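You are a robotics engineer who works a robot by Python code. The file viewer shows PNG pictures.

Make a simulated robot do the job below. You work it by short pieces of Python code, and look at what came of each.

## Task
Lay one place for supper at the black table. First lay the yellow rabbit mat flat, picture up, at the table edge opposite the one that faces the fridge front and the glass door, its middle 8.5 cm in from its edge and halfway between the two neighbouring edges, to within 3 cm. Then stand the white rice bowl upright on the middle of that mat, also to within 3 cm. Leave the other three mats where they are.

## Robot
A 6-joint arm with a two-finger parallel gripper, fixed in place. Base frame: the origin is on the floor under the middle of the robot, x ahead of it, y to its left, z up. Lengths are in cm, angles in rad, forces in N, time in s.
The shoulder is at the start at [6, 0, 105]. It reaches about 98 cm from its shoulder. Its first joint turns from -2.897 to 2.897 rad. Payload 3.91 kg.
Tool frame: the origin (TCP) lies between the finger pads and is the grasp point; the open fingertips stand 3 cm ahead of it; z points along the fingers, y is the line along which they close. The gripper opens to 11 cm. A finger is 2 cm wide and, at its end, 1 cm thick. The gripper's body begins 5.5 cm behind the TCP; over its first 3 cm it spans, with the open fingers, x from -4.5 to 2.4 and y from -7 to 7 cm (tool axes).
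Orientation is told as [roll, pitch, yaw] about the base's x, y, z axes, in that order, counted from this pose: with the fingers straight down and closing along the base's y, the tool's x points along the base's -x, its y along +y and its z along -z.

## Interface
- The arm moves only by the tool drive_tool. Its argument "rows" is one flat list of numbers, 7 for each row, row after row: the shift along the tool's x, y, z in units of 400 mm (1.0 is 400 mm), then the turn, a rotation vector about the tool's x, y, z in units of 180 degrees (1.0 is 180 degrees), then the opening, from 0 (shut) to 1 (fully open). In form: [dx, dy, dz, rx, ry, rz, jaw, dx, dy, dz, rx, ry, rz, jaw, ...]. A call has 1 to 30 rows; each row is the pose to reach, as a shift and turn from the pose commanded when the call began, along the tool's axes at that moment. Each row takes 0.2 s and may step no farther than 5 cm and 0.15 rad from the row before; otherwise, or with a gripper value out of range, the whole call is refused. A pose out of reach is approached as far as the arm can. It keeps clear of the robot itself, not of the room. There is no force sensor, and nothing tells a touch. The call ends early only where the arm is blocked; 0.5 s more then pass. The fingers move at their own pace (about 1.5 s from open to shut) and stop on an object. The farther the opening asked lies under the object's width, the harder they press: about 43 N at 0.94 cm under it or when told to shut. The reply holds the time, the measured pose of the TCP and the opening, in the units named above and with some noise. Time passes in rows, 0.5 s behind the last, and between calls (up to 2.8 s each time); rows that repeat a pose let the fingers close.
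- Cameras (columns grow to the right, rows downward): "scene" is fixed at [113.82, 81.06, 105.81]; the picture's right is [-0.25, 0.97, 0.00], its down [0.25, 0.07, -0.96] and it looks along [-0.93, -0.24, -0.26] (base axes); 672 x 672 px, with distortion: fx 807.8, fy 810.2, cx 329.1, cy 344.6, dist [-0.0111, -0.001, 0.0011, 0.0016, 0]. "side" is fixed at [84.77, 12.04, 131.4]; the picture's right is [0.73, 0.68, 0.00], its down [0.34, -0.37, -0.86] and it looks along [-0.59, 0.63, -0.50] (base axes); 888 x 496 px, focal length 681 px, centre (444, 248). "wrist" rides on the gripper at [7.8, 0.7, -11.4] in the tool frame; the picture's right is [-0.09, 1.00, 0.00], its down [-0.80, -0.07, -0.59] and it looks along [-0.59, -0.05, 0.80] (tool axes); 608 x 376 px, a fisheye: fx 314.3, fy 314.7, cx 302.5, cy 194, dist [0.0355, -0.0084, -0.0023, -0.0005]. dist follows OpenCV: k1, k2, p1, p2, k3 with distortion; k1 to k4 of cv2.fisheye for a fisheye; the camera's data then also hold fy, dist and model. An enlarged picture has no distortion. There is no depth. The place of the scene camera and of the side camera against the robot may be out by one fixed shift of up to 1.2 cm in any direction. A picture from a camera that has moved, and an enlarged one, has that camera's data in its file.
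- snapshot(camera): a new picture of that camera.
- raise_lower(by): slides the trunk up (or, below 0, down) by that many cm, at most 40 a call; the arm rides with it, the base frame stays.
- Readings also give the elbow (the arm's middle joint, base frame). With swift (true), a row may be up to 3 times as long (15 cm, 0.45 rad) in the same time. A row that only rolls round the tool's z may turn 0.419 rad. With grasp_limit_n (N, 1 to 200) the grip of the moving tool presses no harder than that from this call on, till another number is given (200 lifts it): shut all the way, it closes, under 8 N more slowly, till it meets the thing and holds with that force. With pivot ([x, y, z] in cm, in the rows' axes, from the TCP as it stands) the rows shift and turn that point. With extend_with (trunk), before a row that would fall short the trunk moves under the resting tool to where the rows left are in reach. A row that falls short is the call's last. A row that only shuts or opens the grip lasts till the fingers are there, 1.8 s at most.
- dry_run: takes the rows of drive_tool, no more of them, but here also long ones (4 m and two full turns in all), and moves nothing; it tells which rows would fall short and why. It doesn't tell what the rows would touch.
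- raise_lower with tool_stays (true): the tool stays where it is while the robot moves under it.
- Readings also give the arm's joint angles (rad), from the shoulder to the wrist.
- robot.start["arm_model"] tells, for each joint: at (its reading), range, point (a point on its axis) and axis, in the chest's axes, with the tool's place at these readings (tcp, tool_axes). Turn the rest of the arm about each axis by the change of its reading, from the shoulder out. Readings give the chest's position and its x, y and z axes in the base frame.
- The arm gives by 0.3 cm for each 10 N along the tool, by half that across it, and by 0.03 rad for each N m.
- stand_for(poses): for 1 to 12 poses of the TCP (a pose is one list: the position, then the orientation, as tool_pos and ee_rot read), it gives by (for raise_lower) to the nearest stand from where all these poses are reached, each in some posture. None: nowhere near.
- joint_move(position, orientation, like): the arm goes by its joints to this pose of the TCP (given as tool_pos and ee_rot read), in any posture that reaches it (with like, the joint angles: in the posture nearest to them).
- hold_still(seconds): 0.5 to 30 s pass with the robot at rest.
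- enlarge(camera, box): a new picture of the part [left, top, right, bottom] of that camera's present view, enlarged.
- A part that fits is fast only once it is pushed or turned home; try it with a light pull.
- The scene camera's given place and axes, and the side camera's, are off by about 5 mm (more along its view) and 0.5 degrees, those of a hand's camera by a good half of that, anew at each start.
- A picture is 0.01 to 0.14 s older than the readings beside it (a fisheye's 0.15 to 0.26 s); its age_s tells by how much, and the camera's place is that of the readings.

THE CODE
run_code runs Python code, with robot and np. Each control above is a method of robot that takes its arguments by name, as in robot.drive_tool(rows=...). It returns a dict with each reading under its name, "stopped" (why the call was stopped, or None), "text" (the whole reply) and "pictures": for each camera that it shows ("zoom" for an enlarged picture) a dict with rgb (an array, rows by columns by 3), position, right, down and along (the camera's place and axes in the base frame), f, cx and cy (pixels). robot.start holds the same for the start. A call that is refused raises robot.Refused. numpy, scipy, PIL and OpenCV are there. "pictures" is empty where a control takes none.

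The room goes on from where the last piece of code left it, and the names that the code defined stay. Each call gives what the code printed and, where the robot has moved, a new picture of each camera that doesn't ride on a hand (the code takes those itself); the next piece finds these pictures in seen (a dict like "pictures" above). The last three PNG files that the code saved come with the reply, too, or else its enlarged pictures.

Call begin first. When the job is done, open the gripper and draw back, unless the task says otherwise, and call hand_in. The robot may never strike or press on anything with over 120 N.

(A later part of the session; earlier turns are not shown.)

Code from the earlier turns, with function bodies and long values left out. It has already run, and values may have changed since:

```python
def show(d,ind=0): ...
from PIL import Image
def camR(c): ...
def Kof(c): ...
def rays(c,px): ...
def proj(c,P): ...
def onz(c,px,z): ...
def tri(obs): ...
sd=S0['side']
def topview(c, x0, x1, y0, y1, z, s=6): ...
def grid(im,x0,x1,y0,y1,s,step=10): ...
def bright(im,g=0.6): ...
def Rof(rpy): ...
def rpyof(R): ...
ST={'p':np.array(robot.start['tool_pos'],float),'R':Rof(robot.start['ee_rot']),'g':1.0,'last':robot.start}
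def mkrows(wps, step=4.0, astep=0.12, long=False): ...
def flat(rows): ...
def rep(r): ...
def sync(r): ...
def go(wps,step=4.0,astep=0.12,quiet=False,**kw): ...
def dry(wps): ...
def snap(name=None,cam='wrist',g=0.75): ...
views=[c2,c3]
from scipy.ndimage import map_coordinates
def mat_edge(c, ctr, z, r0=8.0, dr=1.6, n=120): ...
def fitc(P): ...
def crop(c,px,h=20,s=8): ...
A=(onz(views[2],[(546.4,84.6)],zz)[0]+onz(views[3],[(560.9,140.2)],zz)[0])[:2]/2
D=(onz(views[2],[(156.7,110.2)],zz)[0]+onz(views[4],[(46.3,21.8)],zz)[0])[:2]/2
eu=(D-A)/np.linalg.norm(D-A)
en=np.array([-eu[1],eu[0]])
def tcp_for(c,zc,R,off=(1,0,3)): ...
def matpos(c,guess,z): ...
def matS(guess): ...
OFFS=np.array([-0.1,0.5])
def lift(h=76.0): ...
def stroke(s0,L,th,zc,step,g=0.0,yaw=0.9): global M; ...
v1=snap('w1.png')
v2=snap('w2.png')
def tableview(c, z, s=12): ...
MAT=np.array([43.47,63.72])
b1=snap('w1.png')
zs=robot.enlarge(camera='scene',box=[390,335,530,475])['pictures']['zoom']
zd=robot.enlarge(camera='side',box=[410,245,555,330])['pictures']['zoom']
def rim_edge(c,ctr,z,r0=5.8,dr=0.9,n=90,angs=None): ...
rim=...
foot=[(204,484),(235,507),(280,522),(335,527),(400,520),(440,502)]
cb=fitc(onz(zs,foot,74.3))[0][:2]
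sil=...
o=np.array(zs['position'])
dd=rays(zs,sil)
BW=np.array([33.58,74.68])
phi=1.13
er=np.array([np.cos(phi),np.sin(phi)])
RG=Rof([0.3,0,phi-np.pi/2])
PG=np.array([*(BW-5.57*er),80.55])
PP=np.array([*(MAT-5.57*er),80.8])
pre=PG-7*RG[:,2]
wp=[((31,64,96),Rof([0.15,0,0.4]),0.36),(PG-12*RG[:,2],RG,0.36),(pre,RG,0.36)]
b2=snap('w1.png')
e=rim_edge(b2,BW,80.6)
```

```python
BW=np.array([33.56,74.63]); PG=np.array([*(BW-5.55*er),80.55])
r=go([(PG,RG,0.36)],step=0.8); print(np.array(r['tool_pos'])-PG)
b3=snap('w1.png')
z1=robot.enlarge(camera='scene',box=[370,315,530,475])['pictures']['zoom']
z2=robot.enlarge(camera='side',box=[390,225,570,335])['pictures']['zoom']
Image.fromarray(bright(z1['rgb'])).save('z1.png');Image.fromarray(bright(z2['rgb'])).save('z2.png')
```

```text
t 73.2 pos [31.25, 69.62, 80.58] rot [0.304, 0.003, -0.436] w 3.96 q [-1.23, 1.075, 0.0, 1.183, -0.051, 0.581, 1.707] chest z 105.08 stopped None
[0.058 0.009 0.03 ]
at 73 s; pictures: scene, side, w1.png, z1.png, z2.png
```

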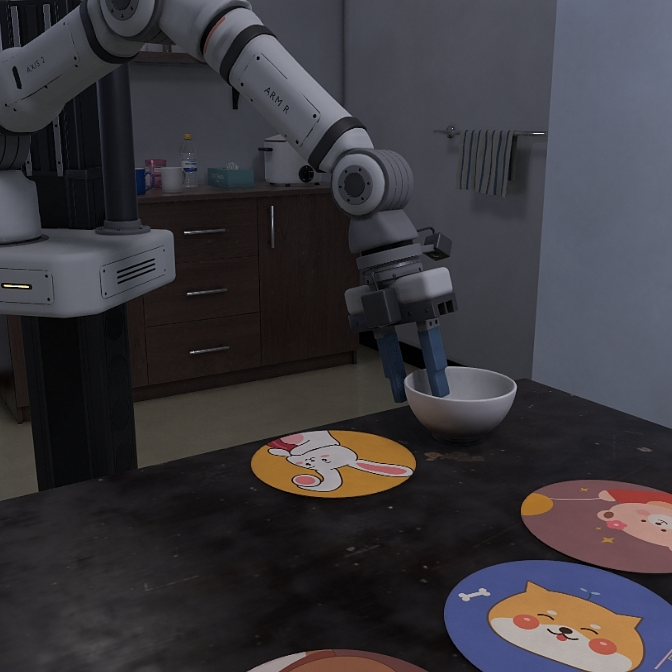

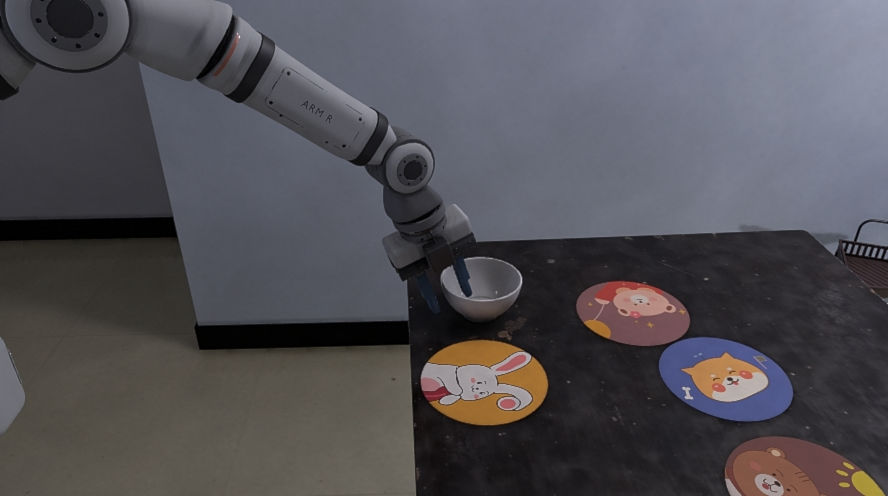

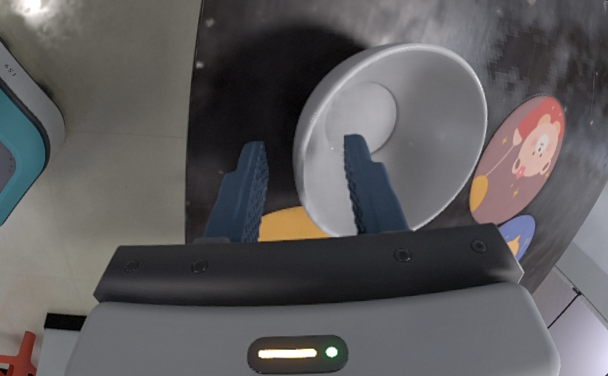

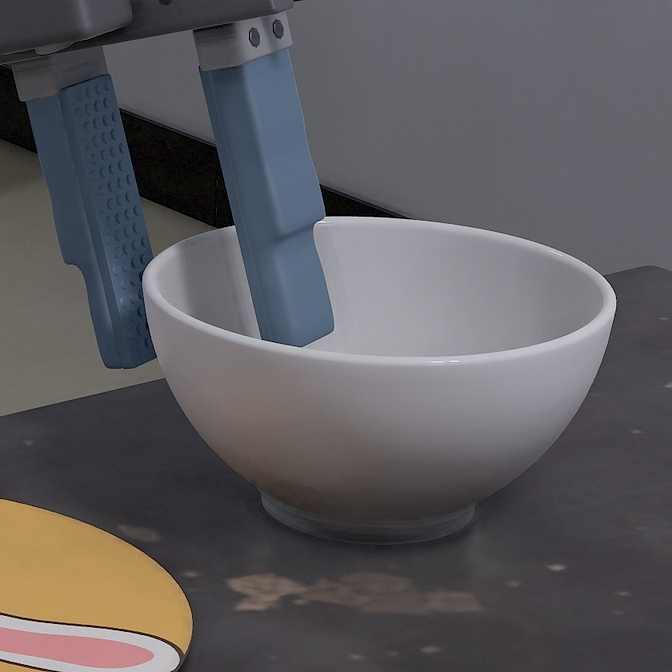

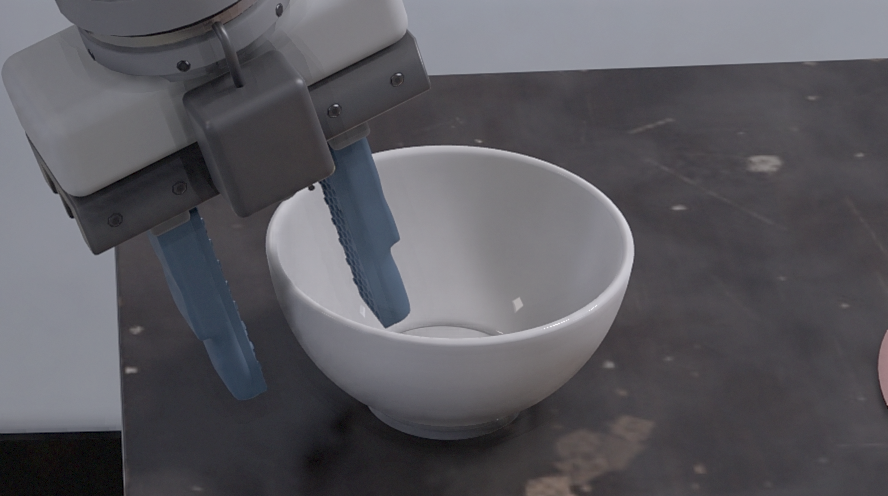

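```python
for g in (0.2,0.12):
    go([(PG,RG,g,2)],quiet=True,grasp_limit_n=30)
r=go([(PG,RG,0.0,6)],grasp_limit_n=30)
b4=snap()
z1=robot.enlarge(camera='scene',box=[370,315,530,475])['pictures']['zoom']
Image.fromarray(bright(z1['rgb'])).save('z1.png')
r=go([(PG+[0,0,1.5],RG,0.0)],step=0.3); robot.hold_still(seconds=0.7)
b5=snap()
Image.fromarray(bright(np.vstack([b4['rgb'],b5['rgb']]))).save('w1.png')
z2=robot.enlarge(camera='scene',box=[370,315,530,475])['pictures']['zoom']
Image.fromarray(bright(z2['rgb'])).save('z2.png')
```

```text
t 77.3 pos [31.28, 69.76, 80.65] rot [0.295, 0.0, -0.444] w 0.95 q [-1.232, 1.077, 0.0, 1.173, -0.052, 0.597, 1.714] chest z 105.07 stopped None
t 80.0 pos [31.15, 69.69, 82.04] rot [0.295, -0.002, -0.444] w 0.37 q [-1.232, 1.054, 0.0, 1.18, -0.056, 0.614, 1.716] chest z 105.07 stopped None
at 81 s; pictures: scene, side, z1.png, w1.png, z2.png
```

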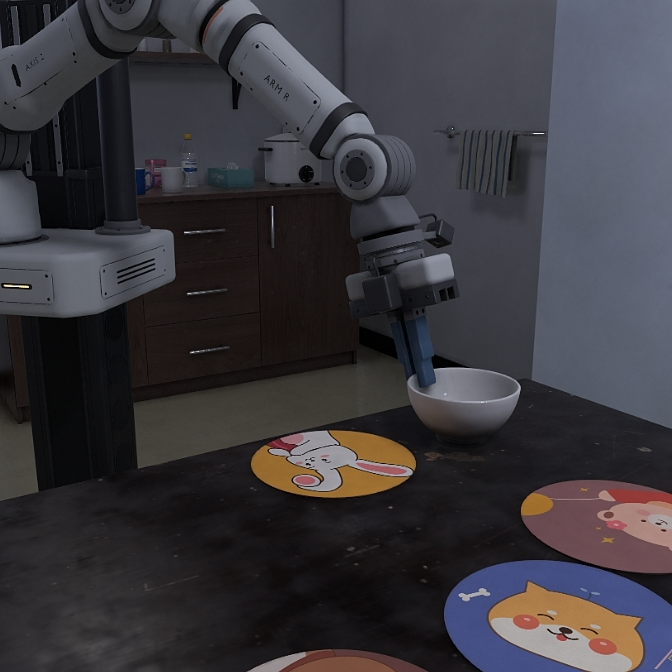

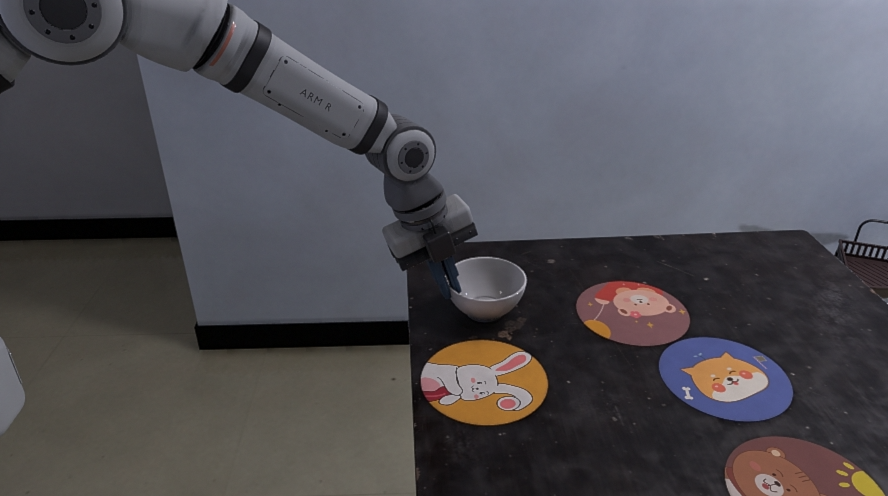

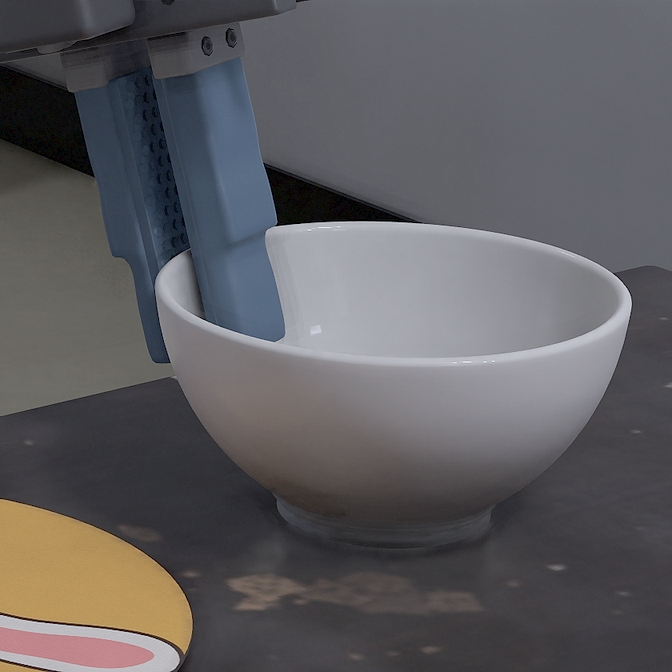

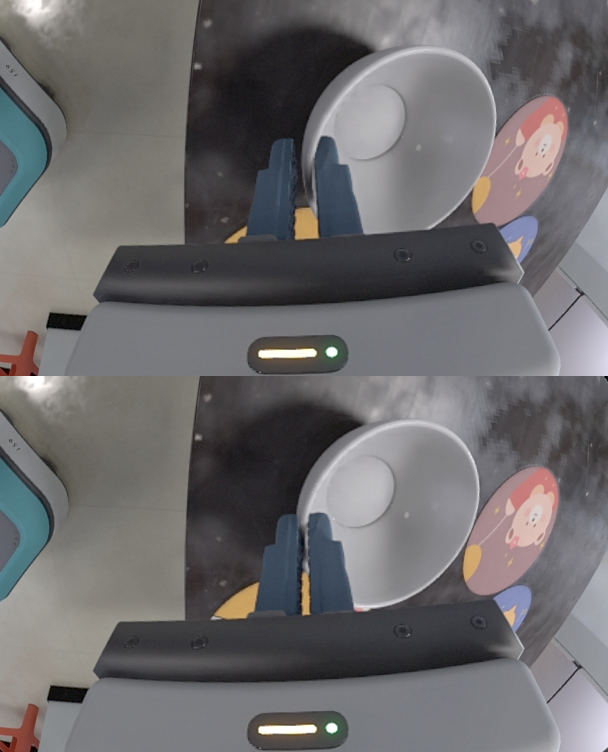

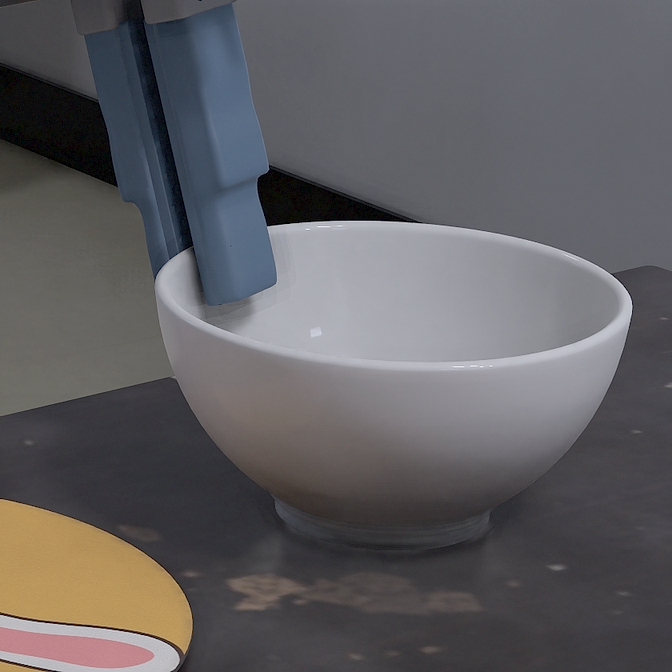

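```python
r=robot.hold_still(seconds=1.0); print(r['gripper_width'])
go([(ST['p'],RG,0.22,4)])
b6=snap()
e=rim_edge(b6,BW+0.4*er,80.6); print(len(e),[(zz,fitc(onz(b6,e,zz))[0]) for zz in (80.3,80.6,80.9)])
go([(PG,RG,0.22)],step=0.4)
for k in range(5):
    r=go([(PG,RG,0.0,3)],quiet=True,grasp_limit_n=40); print(r['t'],r['gripper_width'],np.array(r['tool_pos'])-PG,r['ee_rot'])
b7=snap()
Image.fromarray(bright(np.vstack([b6['rgb'],b7['rgb']]))).save('w1.png')
z1=robot.enlarge(camera='scene',box=[370,315,530,475])['pictures']['zoom']
z2=robot.enlarge(camera='side',box=[390,225,570,335])['pictures']['zoom']
Image.fromarray(bright(z1['rgb'])).save('z1.png');Image.fromarray(bright(z2['rgb'])).save('z2.png')
```

```text
0.37
t 83.1 pos [31.19, 69.68, 82.08] rot [0.301, 0.002, -0.443] w 2.44 q [-1.23, 1.052, 0.0, 1.185, -0.047, 0.604, 1.709] chest z 105.07 stopped None
50 [(80.3, array([34.254, 75.162,  5.791])), (80.6, array([33.992, 75.056,  5.658])), (80.9, array([33.73 , 74.95 ,  5.524]))]
t 84.2 pos [31.19, 69.71, 80.59] rot [0.301, 0.002, -0.443] w 2.44 q [-1.23, 1.077, 0.0, 1.178, -0.047, 0.586, 1.71] chest z 105.07 stopped None
85.4 0.9 [-0.002  0.089  0.01 ] [0.299, 0.002, -0.443]
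86.1 0.9 [-0.002  0.089  0.01 ] [0.299, 0.002, -0.443]
86.8 0.9 [-0.002  0.089  0.01 ] [0.299, 0.002, -0.443]
87.5 0.9 [-0.002  0.089  0.01 ] [0.299, 0.002, -0.443]
88.2 0.9 [-0.002  0.089  0.01 ] [0.299, 0.002, -0.443]
at 88 s; pictures: scene, side, w1.png, z1.png, z2.png
```

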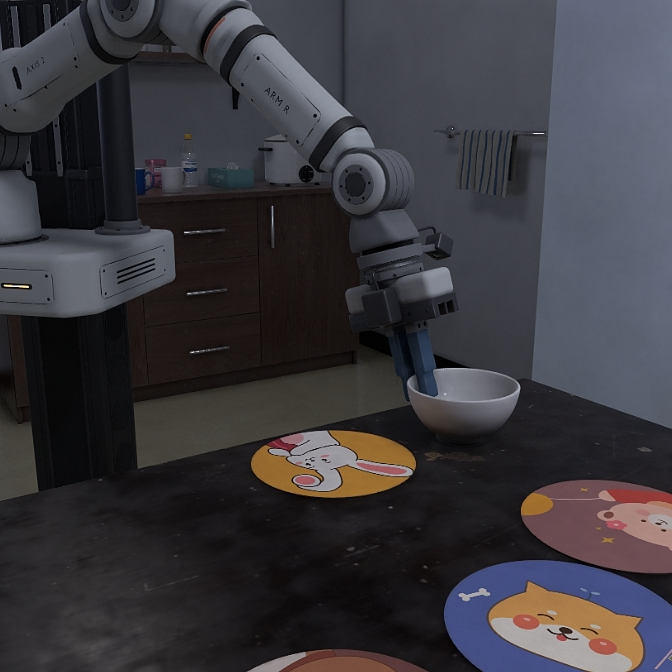

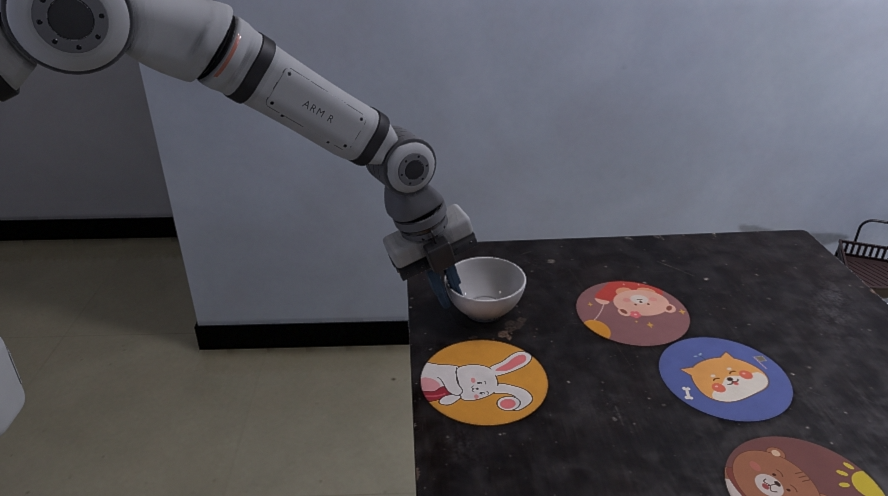

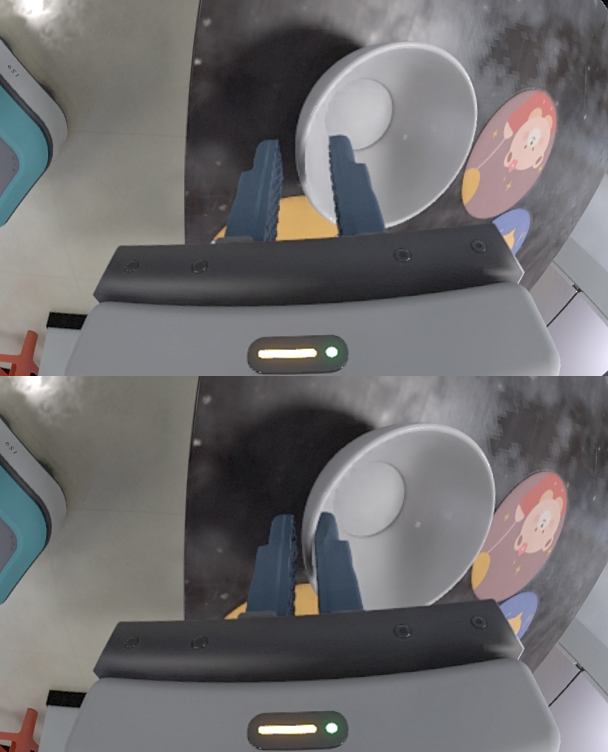

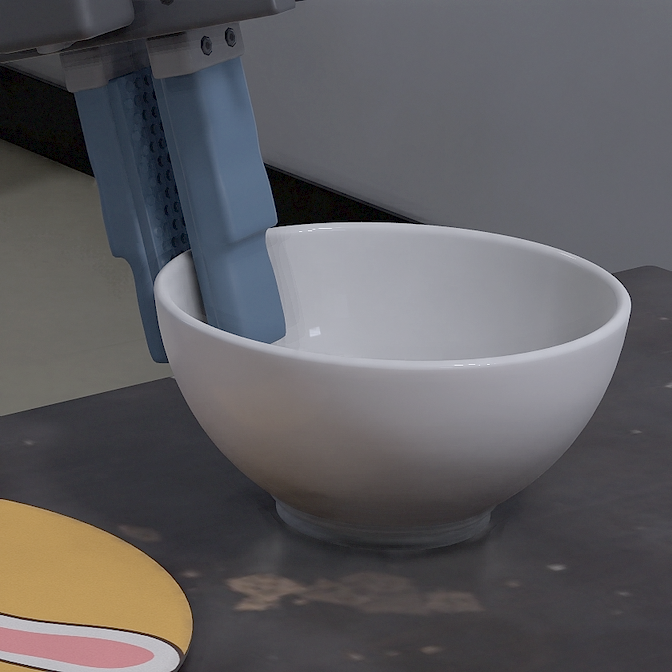

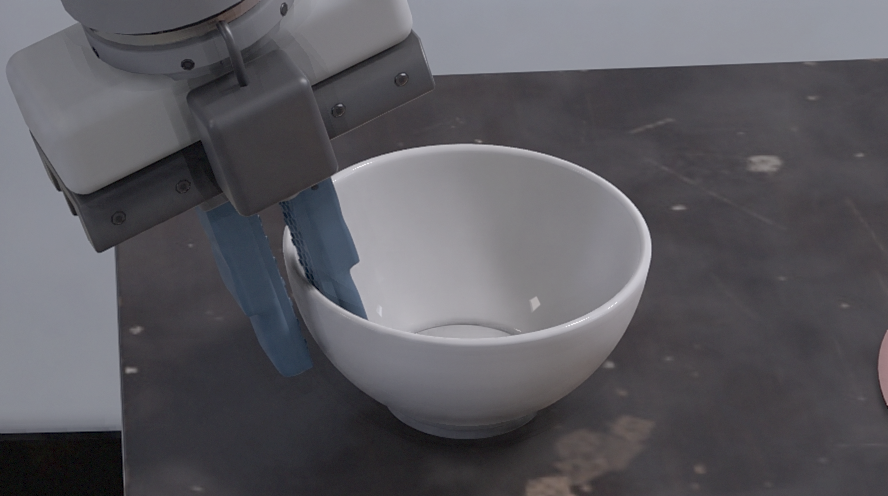

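```python
ims=[]
def zc_(): return robot.enlarge(camera='scene',box=[390,335,530,475])['pictures']['zoom']['rgb']
def zd_(): return robot.enlarge(camera='side',box=[400,235,560,325])['pictures']['zoom']['rgb']
ims.append(zd_())
for dz in (0.3,0.6,0.9):
    r=go([(PG+[0,0,dz],RG,0.0,2)],quiet=True); print(dz,r['gripper_width'],np.array(r['tool_pos'])-ST['p'],r['ee_rot'])
    ims.append(zd_())
ims=[bright(i[:,100:800]) for i in ims]
Image.fromarray(np.vstack([np.hstack(ims[:2]),np.hstack(ims[2:])])).save('z2.png')
a=robot.enlarge(camera='wrist',box=[250,120,370,240])['pictures']['zoom']
Image.fromarray(bright(a['rgb'])).save('w1.png')
Image.fromarray(bright(zc_())).save('z1.png')
```

```text
0.3 0.9 [-0.022  0.109 -0.03 ] [0.298, -0.002, -0.441]
0.6 0.9 [ 0.008  0.009 -0.13 ] [0.298, -0.002, -0.442]
0.9 0.9 [-0.012  0.009  0.05 ] [0.298, -0.001, -0.442]
at 90 s; pictures: scene, side, z2.png, w1.png, z1.png
```

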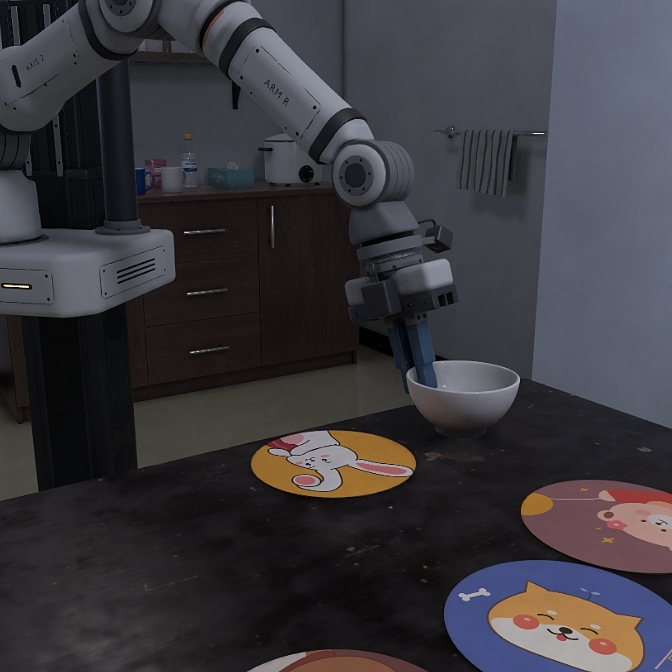

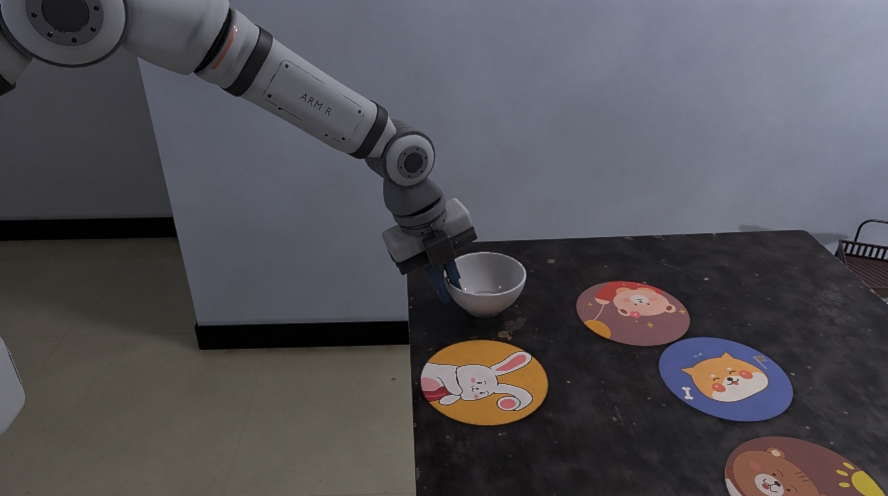

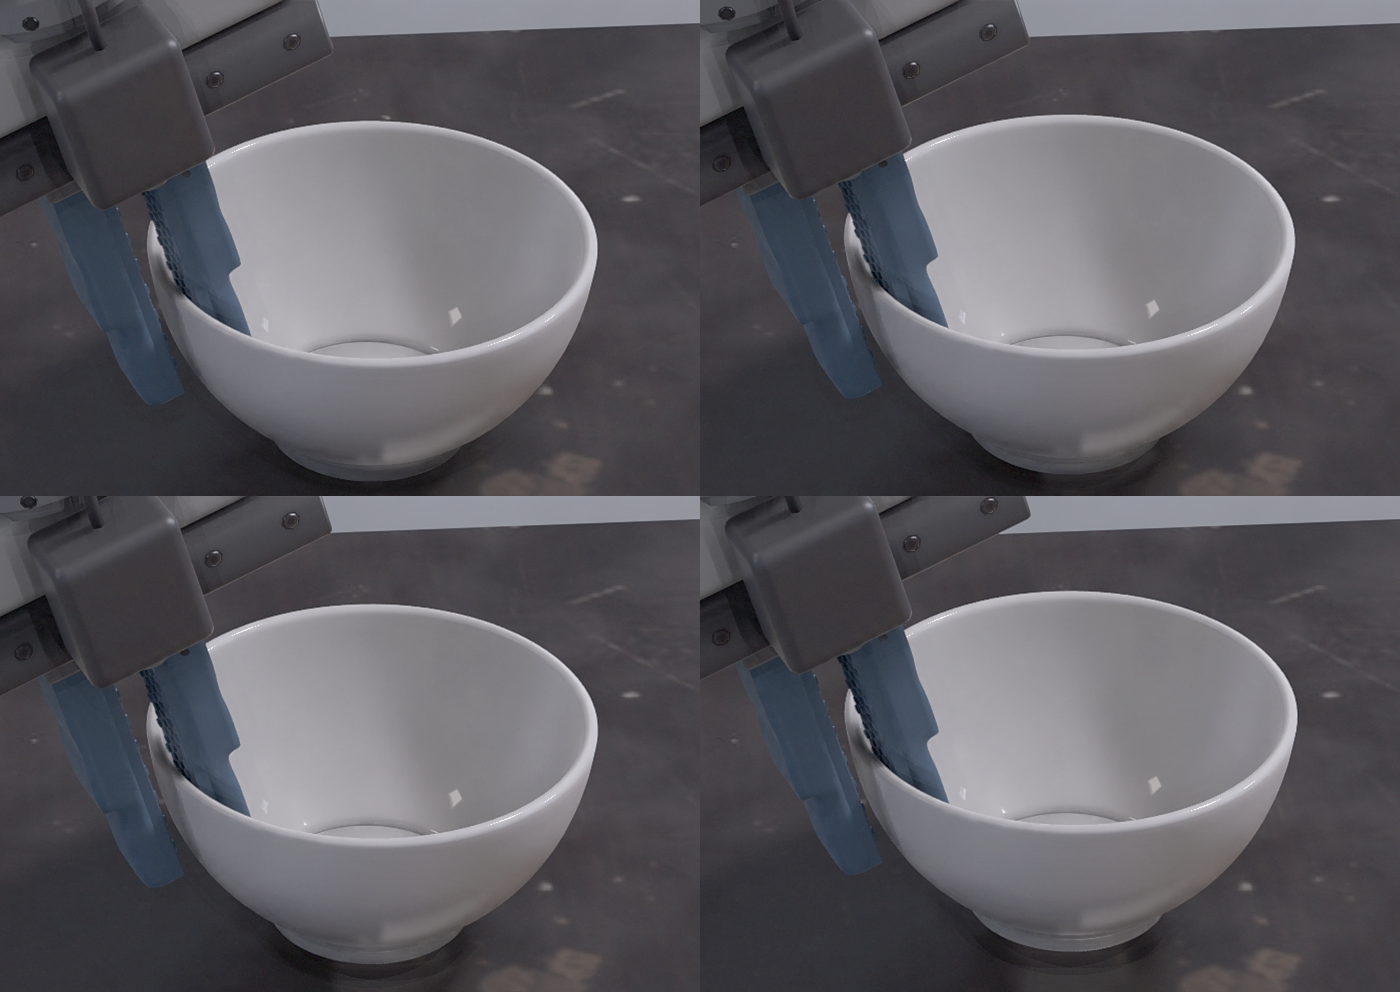

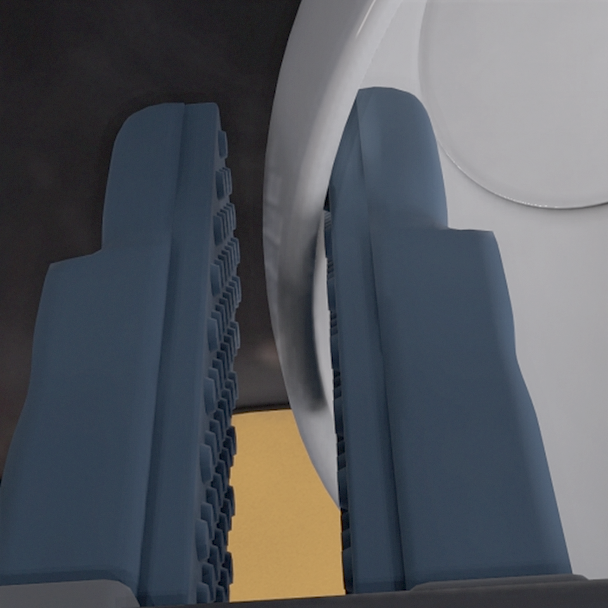

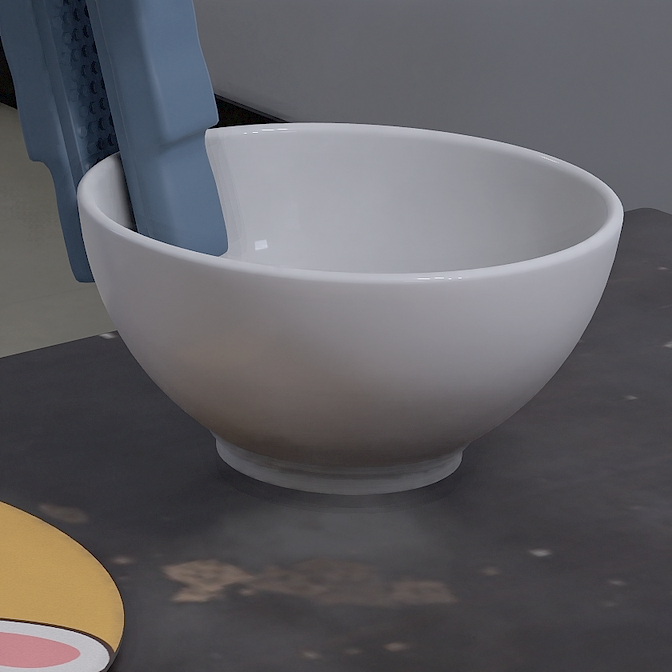

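```python
c_a=snap(); r=robot.hold_still(seconds=3); c_b=snap()
ok=r['gripper_width']>0.8
fits=[]
for c in (c_a,c_b):
    e=rim_edge(c,(33.95,75.0),81.45); f=fitc(onz(c,e,81.45)); fits.append(f[0]); print(len(e),f)
print(r['gripper_width'])
BH=np.array([33.9,75.0])*0+fits[1][:2]
# scene-based: foot/rim in the same frame as the mat
def scene_rim(z,guess):
    c=robot.enlarge(camera='side',box=[400,230,580,420])['pictures']['zoom']
    return c
off=BH-ST['p'][:2]; print('offset',off)
PP=np.array([*(MAT-off),PG[2]+1.0])
if ok and np.linalg.norm(fits[0][:2]-fits[1][:2])<0.1:
    p0=ST['p'].copy(); n=24; wps=[]
    for i in range(1,n+1):
        s=0.5-0.5*np.cos(np.pi*i/n); wps.append((p0+(PP-p0)*s,RG,0.0))
    r=go(wps); robot.hold_still(seconds=0.5)
    c=snap('w1.png')
    e=rim_edge(c,MAT,81.55); print(len(e),fitc(onz(c,e,81.55)) if len(e)>8 else None)
    z1=robot.enlarge(camera='scene',box=[235,330,435,530])['pictures']['zoom']
    z2=robot.enlarge(camera='side',box=[370,300,610,435])['pictures']['zoom']
    Image.fromarray(bright(z1['rgb'])).save('z1.png');Image.fromarray(bright(z2['rgb'])).save('z2.png')
```

```text
47 (array([34.056, 74.978,  5.701]), np.float64(0.152017582592336))
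46 (array([34.05 , 74.954,  5.711]), np.float64(0.12091338140674912))
0.9
offset [2.858 5.343]
t 98.4 pos [40.56, 58.41, 81.61] rot [0.298, -0.001, -0.442] w 0.9 q [-1.028, 0.923, 0.0, 1.482, 0.063, 0.44, 1.417] chest z 105.07 stopped None
57 (array([43.361, 63.759,  5.885]), np.float64(0.07169118425843202))
at 99 s; pictures: scene, side, w1.png, z1.png, z2.png
```

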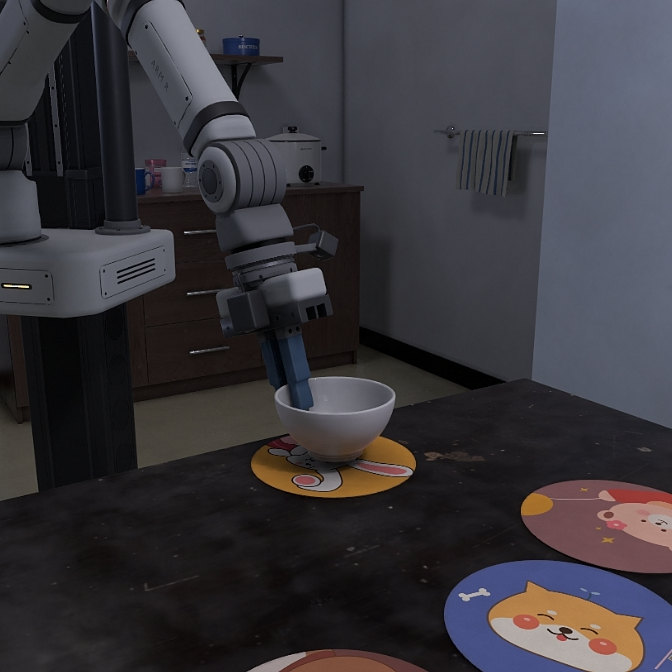

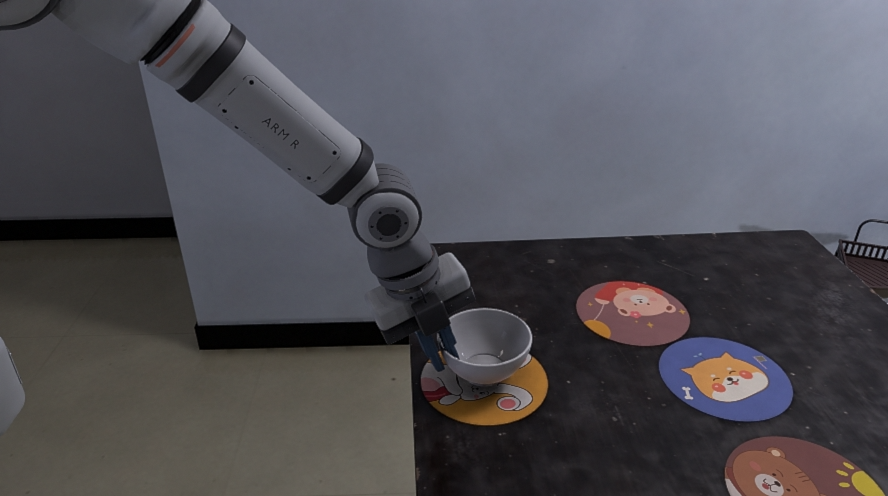

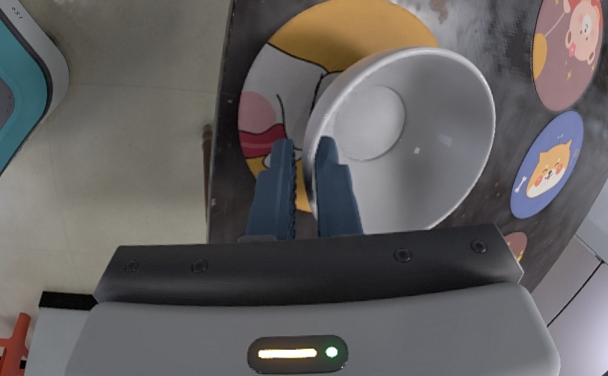

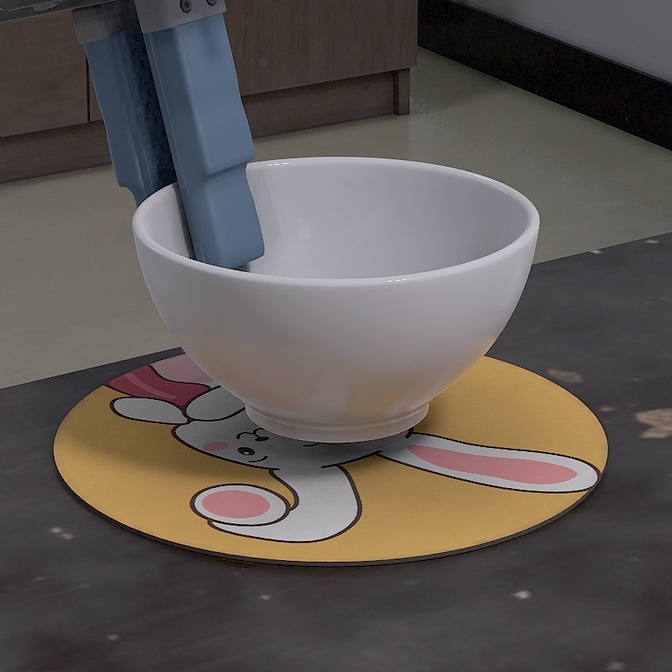

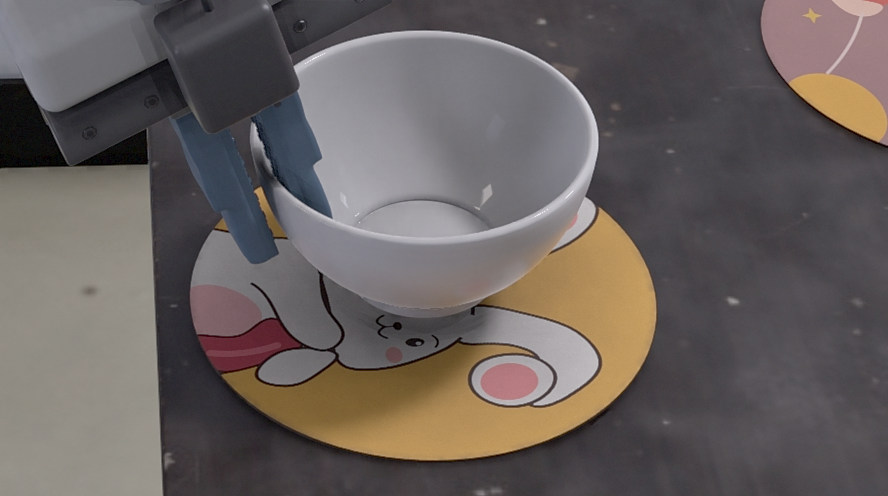

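```python
for dz in (0.45,0.3,0.15):
    p=np.array([PP[0],PP[1],PG[2]+dz])
    r=go([(p,RG,0.0,3)],step=0.15,quiet=True); print(dz,r['gripper_width'],np.array(r['tool_pos'])-p,r['ee_rot'])
z1=robot.enlarge(camera='scene',box=[265,370,405,510])['pictures']['zoom']
Image.fromarray(bright(z1['rgb'])).save('z1.png')
```

```text
0.45 0.9 [-0.172  0.103 -0.01 ] [0.298, -0.001, -0.442]
0.3 0.9 [0.098 0.083 0.05 ] [0.298, -0.001, -0.442]
0.15 0.9 [ 0.088 -0.007  0.02 ] [0.298, -0.001, -0.442]
at 102 s; pictures: scene, side, z1.png
```

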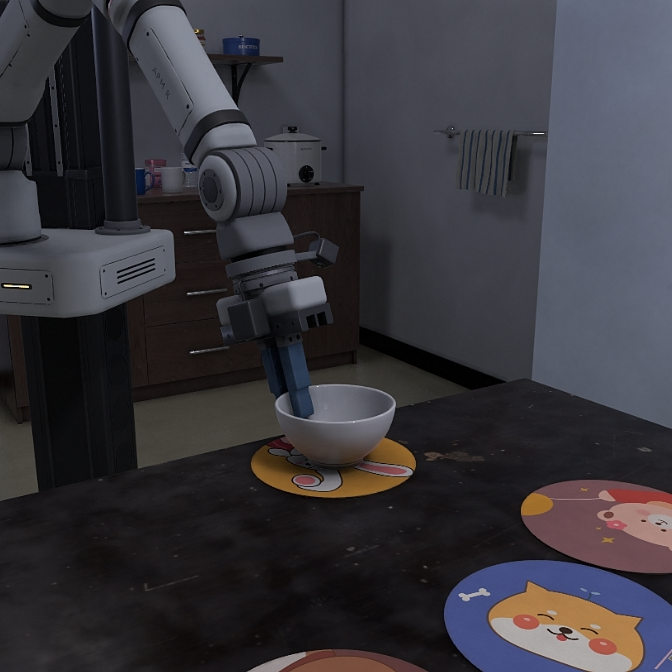

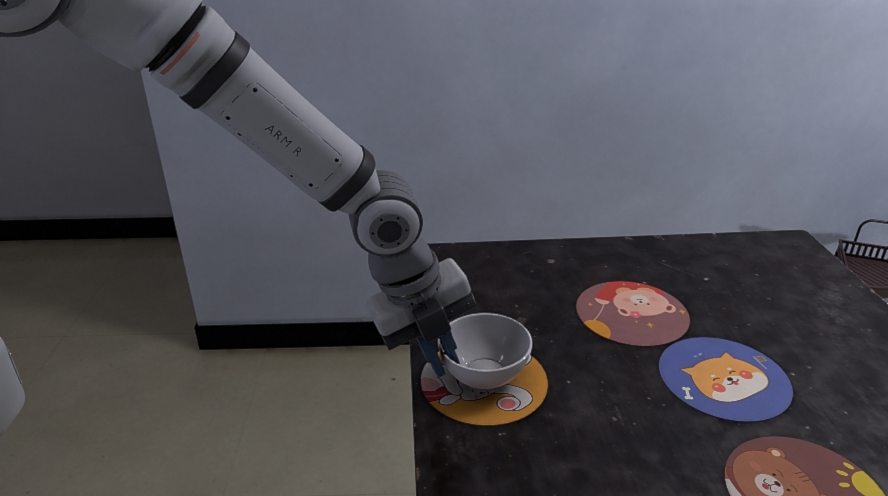

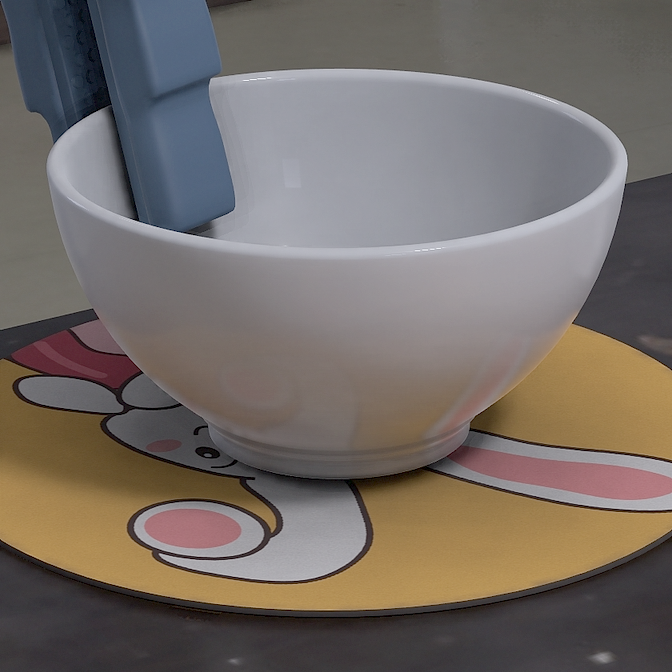

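```python
p=np.array([PP[0],PP[1],PG[2]+0.07])
r=go([(p,RG,0.0,2)],quiet=True); print(r['gripper_width'],np.array(r['tool_pos'])-p)
go([(p,RG,0.12,3)]); go([(p,RG,0.3,4)])
go([(p-4*RG[:,2],RG,0.3)],step=0.6)
go([(p-12*RG[:,2],RG,0.3)],step=2)
c=snap('w1.png')
z1=robot.enlarge(camera='scene',box=[235,330,435,530])['pictures']['zoom']
Image.fromarray(bright(z1['rgb'])).save('z1.png')
```

```text
0.9 [ 0.088 -0.007  0.1  ]
t 102.9 pos [40.71, 58.37, 80.68] rot [0.3, -0.001, -0.441] w 1.31 q [-1.028, 0.941, 0.0, 1.475, 0.068, 0.428, 1.412] chest z 105.07 stopped None
t 104.3 pos [40.85, 58.41, 80.66] rot [0.3, -0.001, -0.441] w 3.35 q [-1.028, 0.942, 0.0, 1.475, 0.068, 0.428, 1.412] chest z 105.07 stopped None
t 106.1 pos [40.03, 57.28, 84.4] rot [0.3, -0.001, -0.441] w 3.35 q [-1.025, 0.853, 0.0, 1.534, 0.065, 0.456, 1.414] chest z 105.07 stopped None
t 107.4 pos [39.14, 55.19, 92.01] rot [0.3, -0.001, -0.442] w 3.35 q [-1.021, 0.684, 0.0, 1.616, 0.058, 0.545, 1.419] chest z 105.07 stopped None
at 107 s; pictures: scene, side, w1.png, z1.png
```

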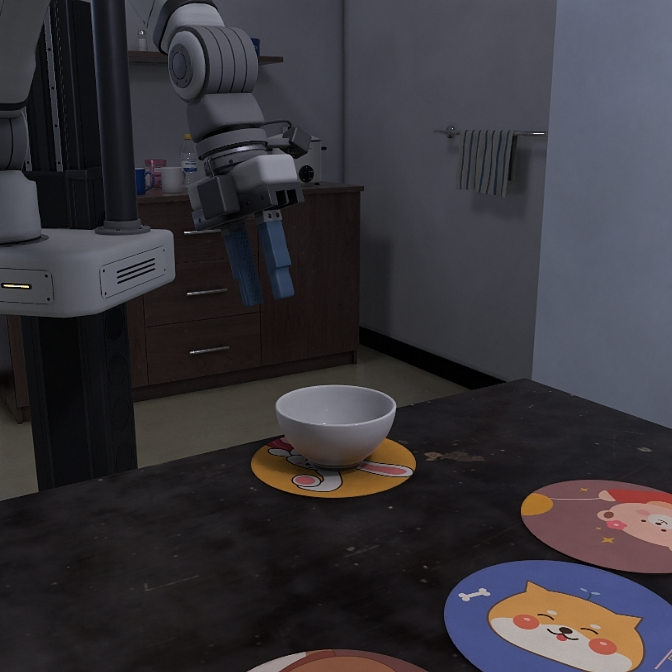

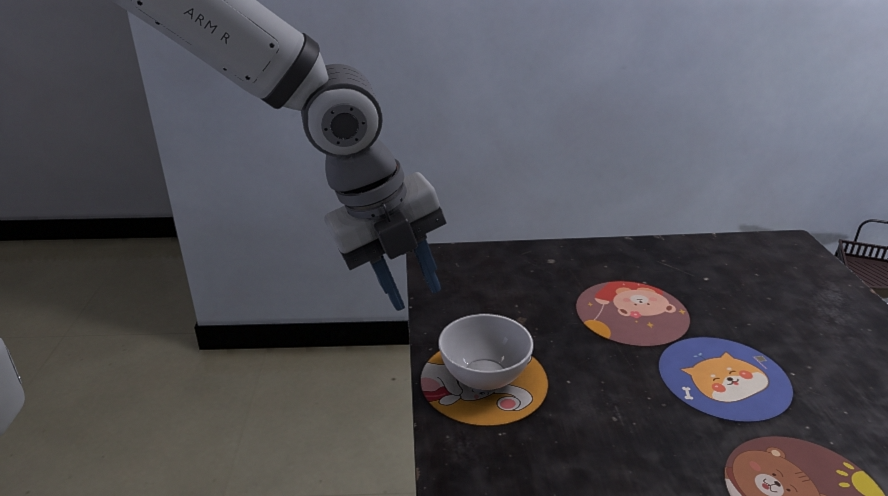

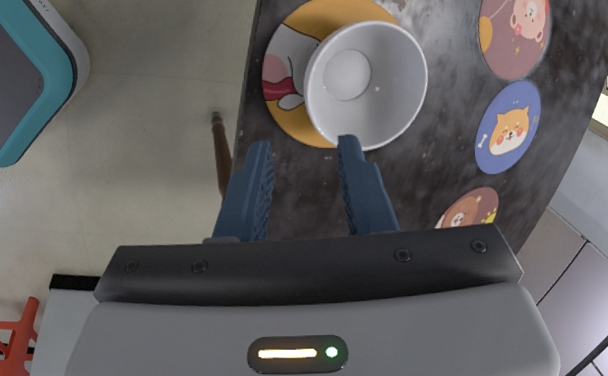

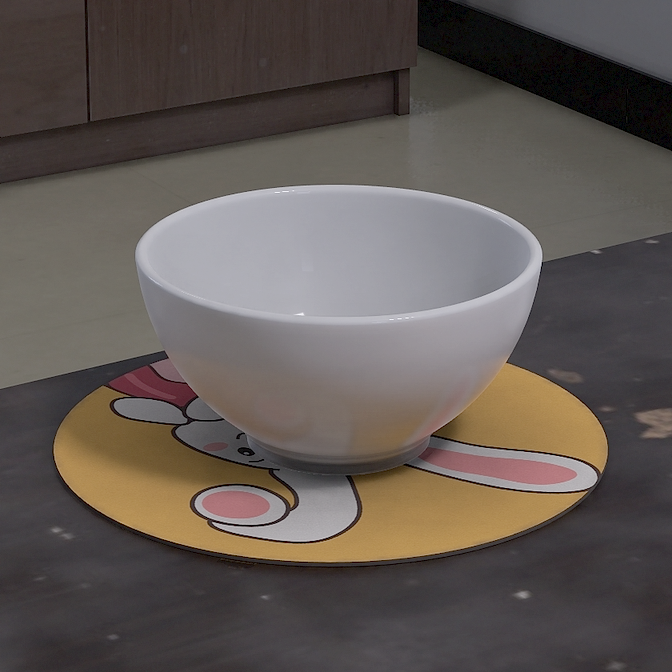

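```python
go([((42,55,102),Rof([0,0.0,0.82]),1)],step=2,astep=0.1,grasp_limit_n=200); robot.hold_still(seconds=0.7)
f1=snap('w1.png')
m=matpos(f1,MAT,74.9); print('mat',m)
mc=m[0][:2]; print('along from A',(mc-A)@eu,'half',np.linalg.norm(D-A)/2,'in',(mc-A)@en)
foot=[(247,440),(270,462),(305,472),(345,474),(390,468),(420,455)]
print('bowl foot (scene)',fitc(onz(z1,foot,74.55)),'mat (scene)',matpos(snap(cam='scene'),MAT-OFFS,74.55))
go([((30,42,108),Rof([0,0.0,0.8]),1)],step=3); r=robot.hold_still(seconds=1.0)
s=snap(cam='side')
Bx=(20,95,45,105)
Image.fromarray(np.hstack([grid(bright(topview(c,*Bx,74.5,9)),*Bx,9) for c in (sd,s)])).save('top.png')
Image.fromarray(tableview(f1,74.75)).save('z2.png')
```

```text
t 110.3 pos [42.01, 54.96, 102.05] rot [0.002, -0.004, 0.818] w 10.99 q [-0.991, 0.737, 0.0, 1.196, 0.002, 1.206, 0.171] chest z 105.07 stopped None
mat None
Traceback (most recent call last):
  File "code28", line 5, in <module>
    mc=m[0][:2]; print('along from A',(mc-A)@eu,'half',np.linalg.norm(D-A)/2,'in',(mc-A)@en)
       ~^^^
TypeError: 'NoneType' object is not subscriptable
at 111 s; pictures: scene, side, w1.png
```

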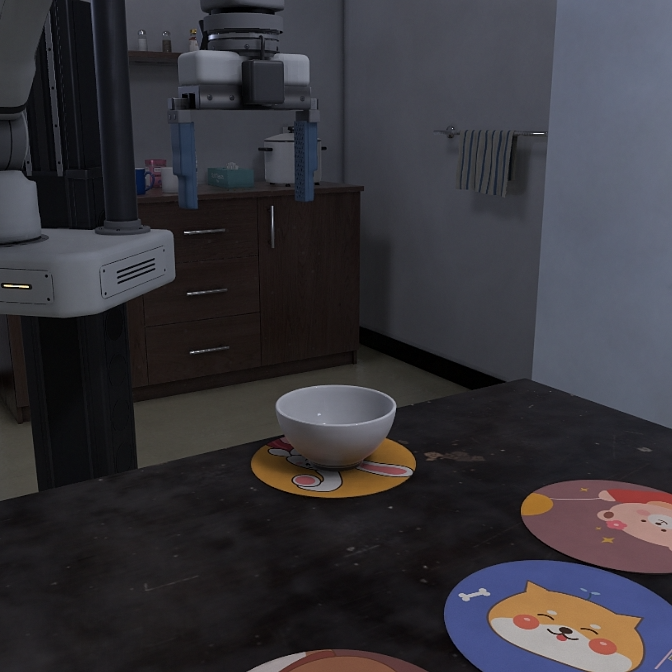

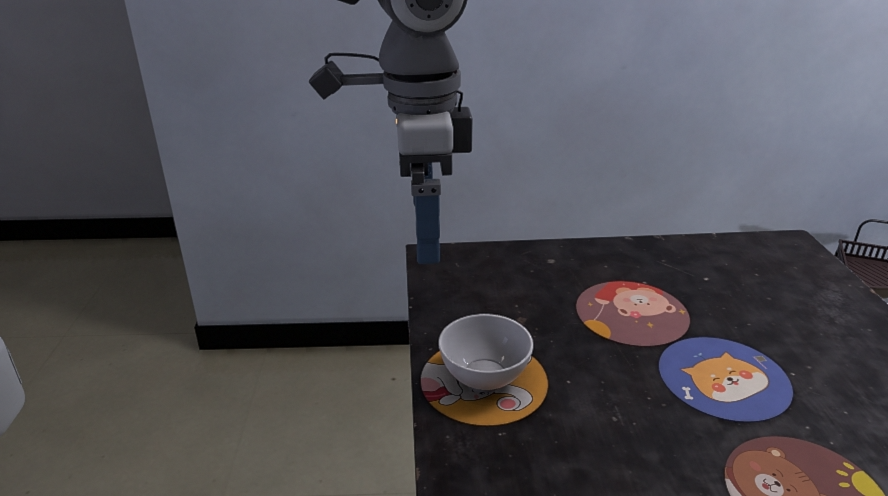

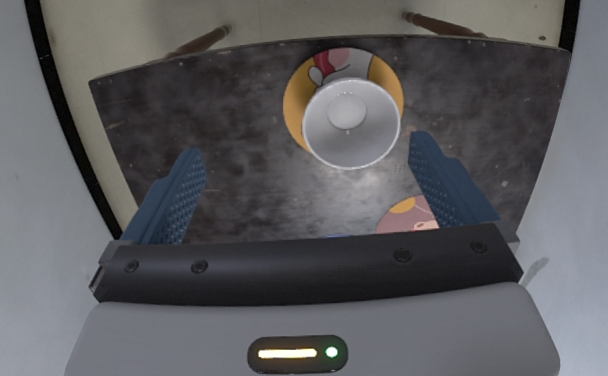

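```python
foot=[(247,440),(270,462),(305,472),(345,474),(390,468),(420,455)]
matpx=[(53,452),(75,497),(150,538),(330,562),(500,537),(590,490),(608,447),(580,400),(510,364)]
fb=fitc(onz(z1,foot,74.55))[0]; fm=fitc(onz(z1,matpx,74.55))[0]
print('bowl foot',fb,'mat',fm,'apart',np.linalg.norm(fb[:2]-fm[:2]))
mc=fm[:2]+OFFS; print('along from A',(mc-A)@eu,'half',np.linalg.norm(D-A)/2,'in',(mc-A)@en)
go([((30,42,108),Rof([0,0.0,0.8]),1)],step=3); r=robot.hold_still(seconds=1.0)
s=snap(cam='side')
Bx=(20,95,45,105)
Image.fromarray(np.hstack([grid(bright(topview(c,*Bx,74.5,9)),*Bx,9) for c in (sd,s)])).save('top.png')
Image.fromarray(tableview(f1,74.75)).save('z2.png')
```

```text
bowl foot [43.46  63.339  2.647] mat [43.663 63.097  8.009] apart 0.31576364170562166
along from A 35.40360396780416 half 35.16460160795006 in 8.990484109539324
t 113.0 pos [29.98, 42.0, 107.98] rot [0.0, -0.006, 0.798] w 10.99 q [-1.052, 0.26, 0.0, 1.803, -0.002, 1.073, 0.255] chest z 105.07 stopped None
at 114 s; pictures: scene, side, top.png, z2.png
```

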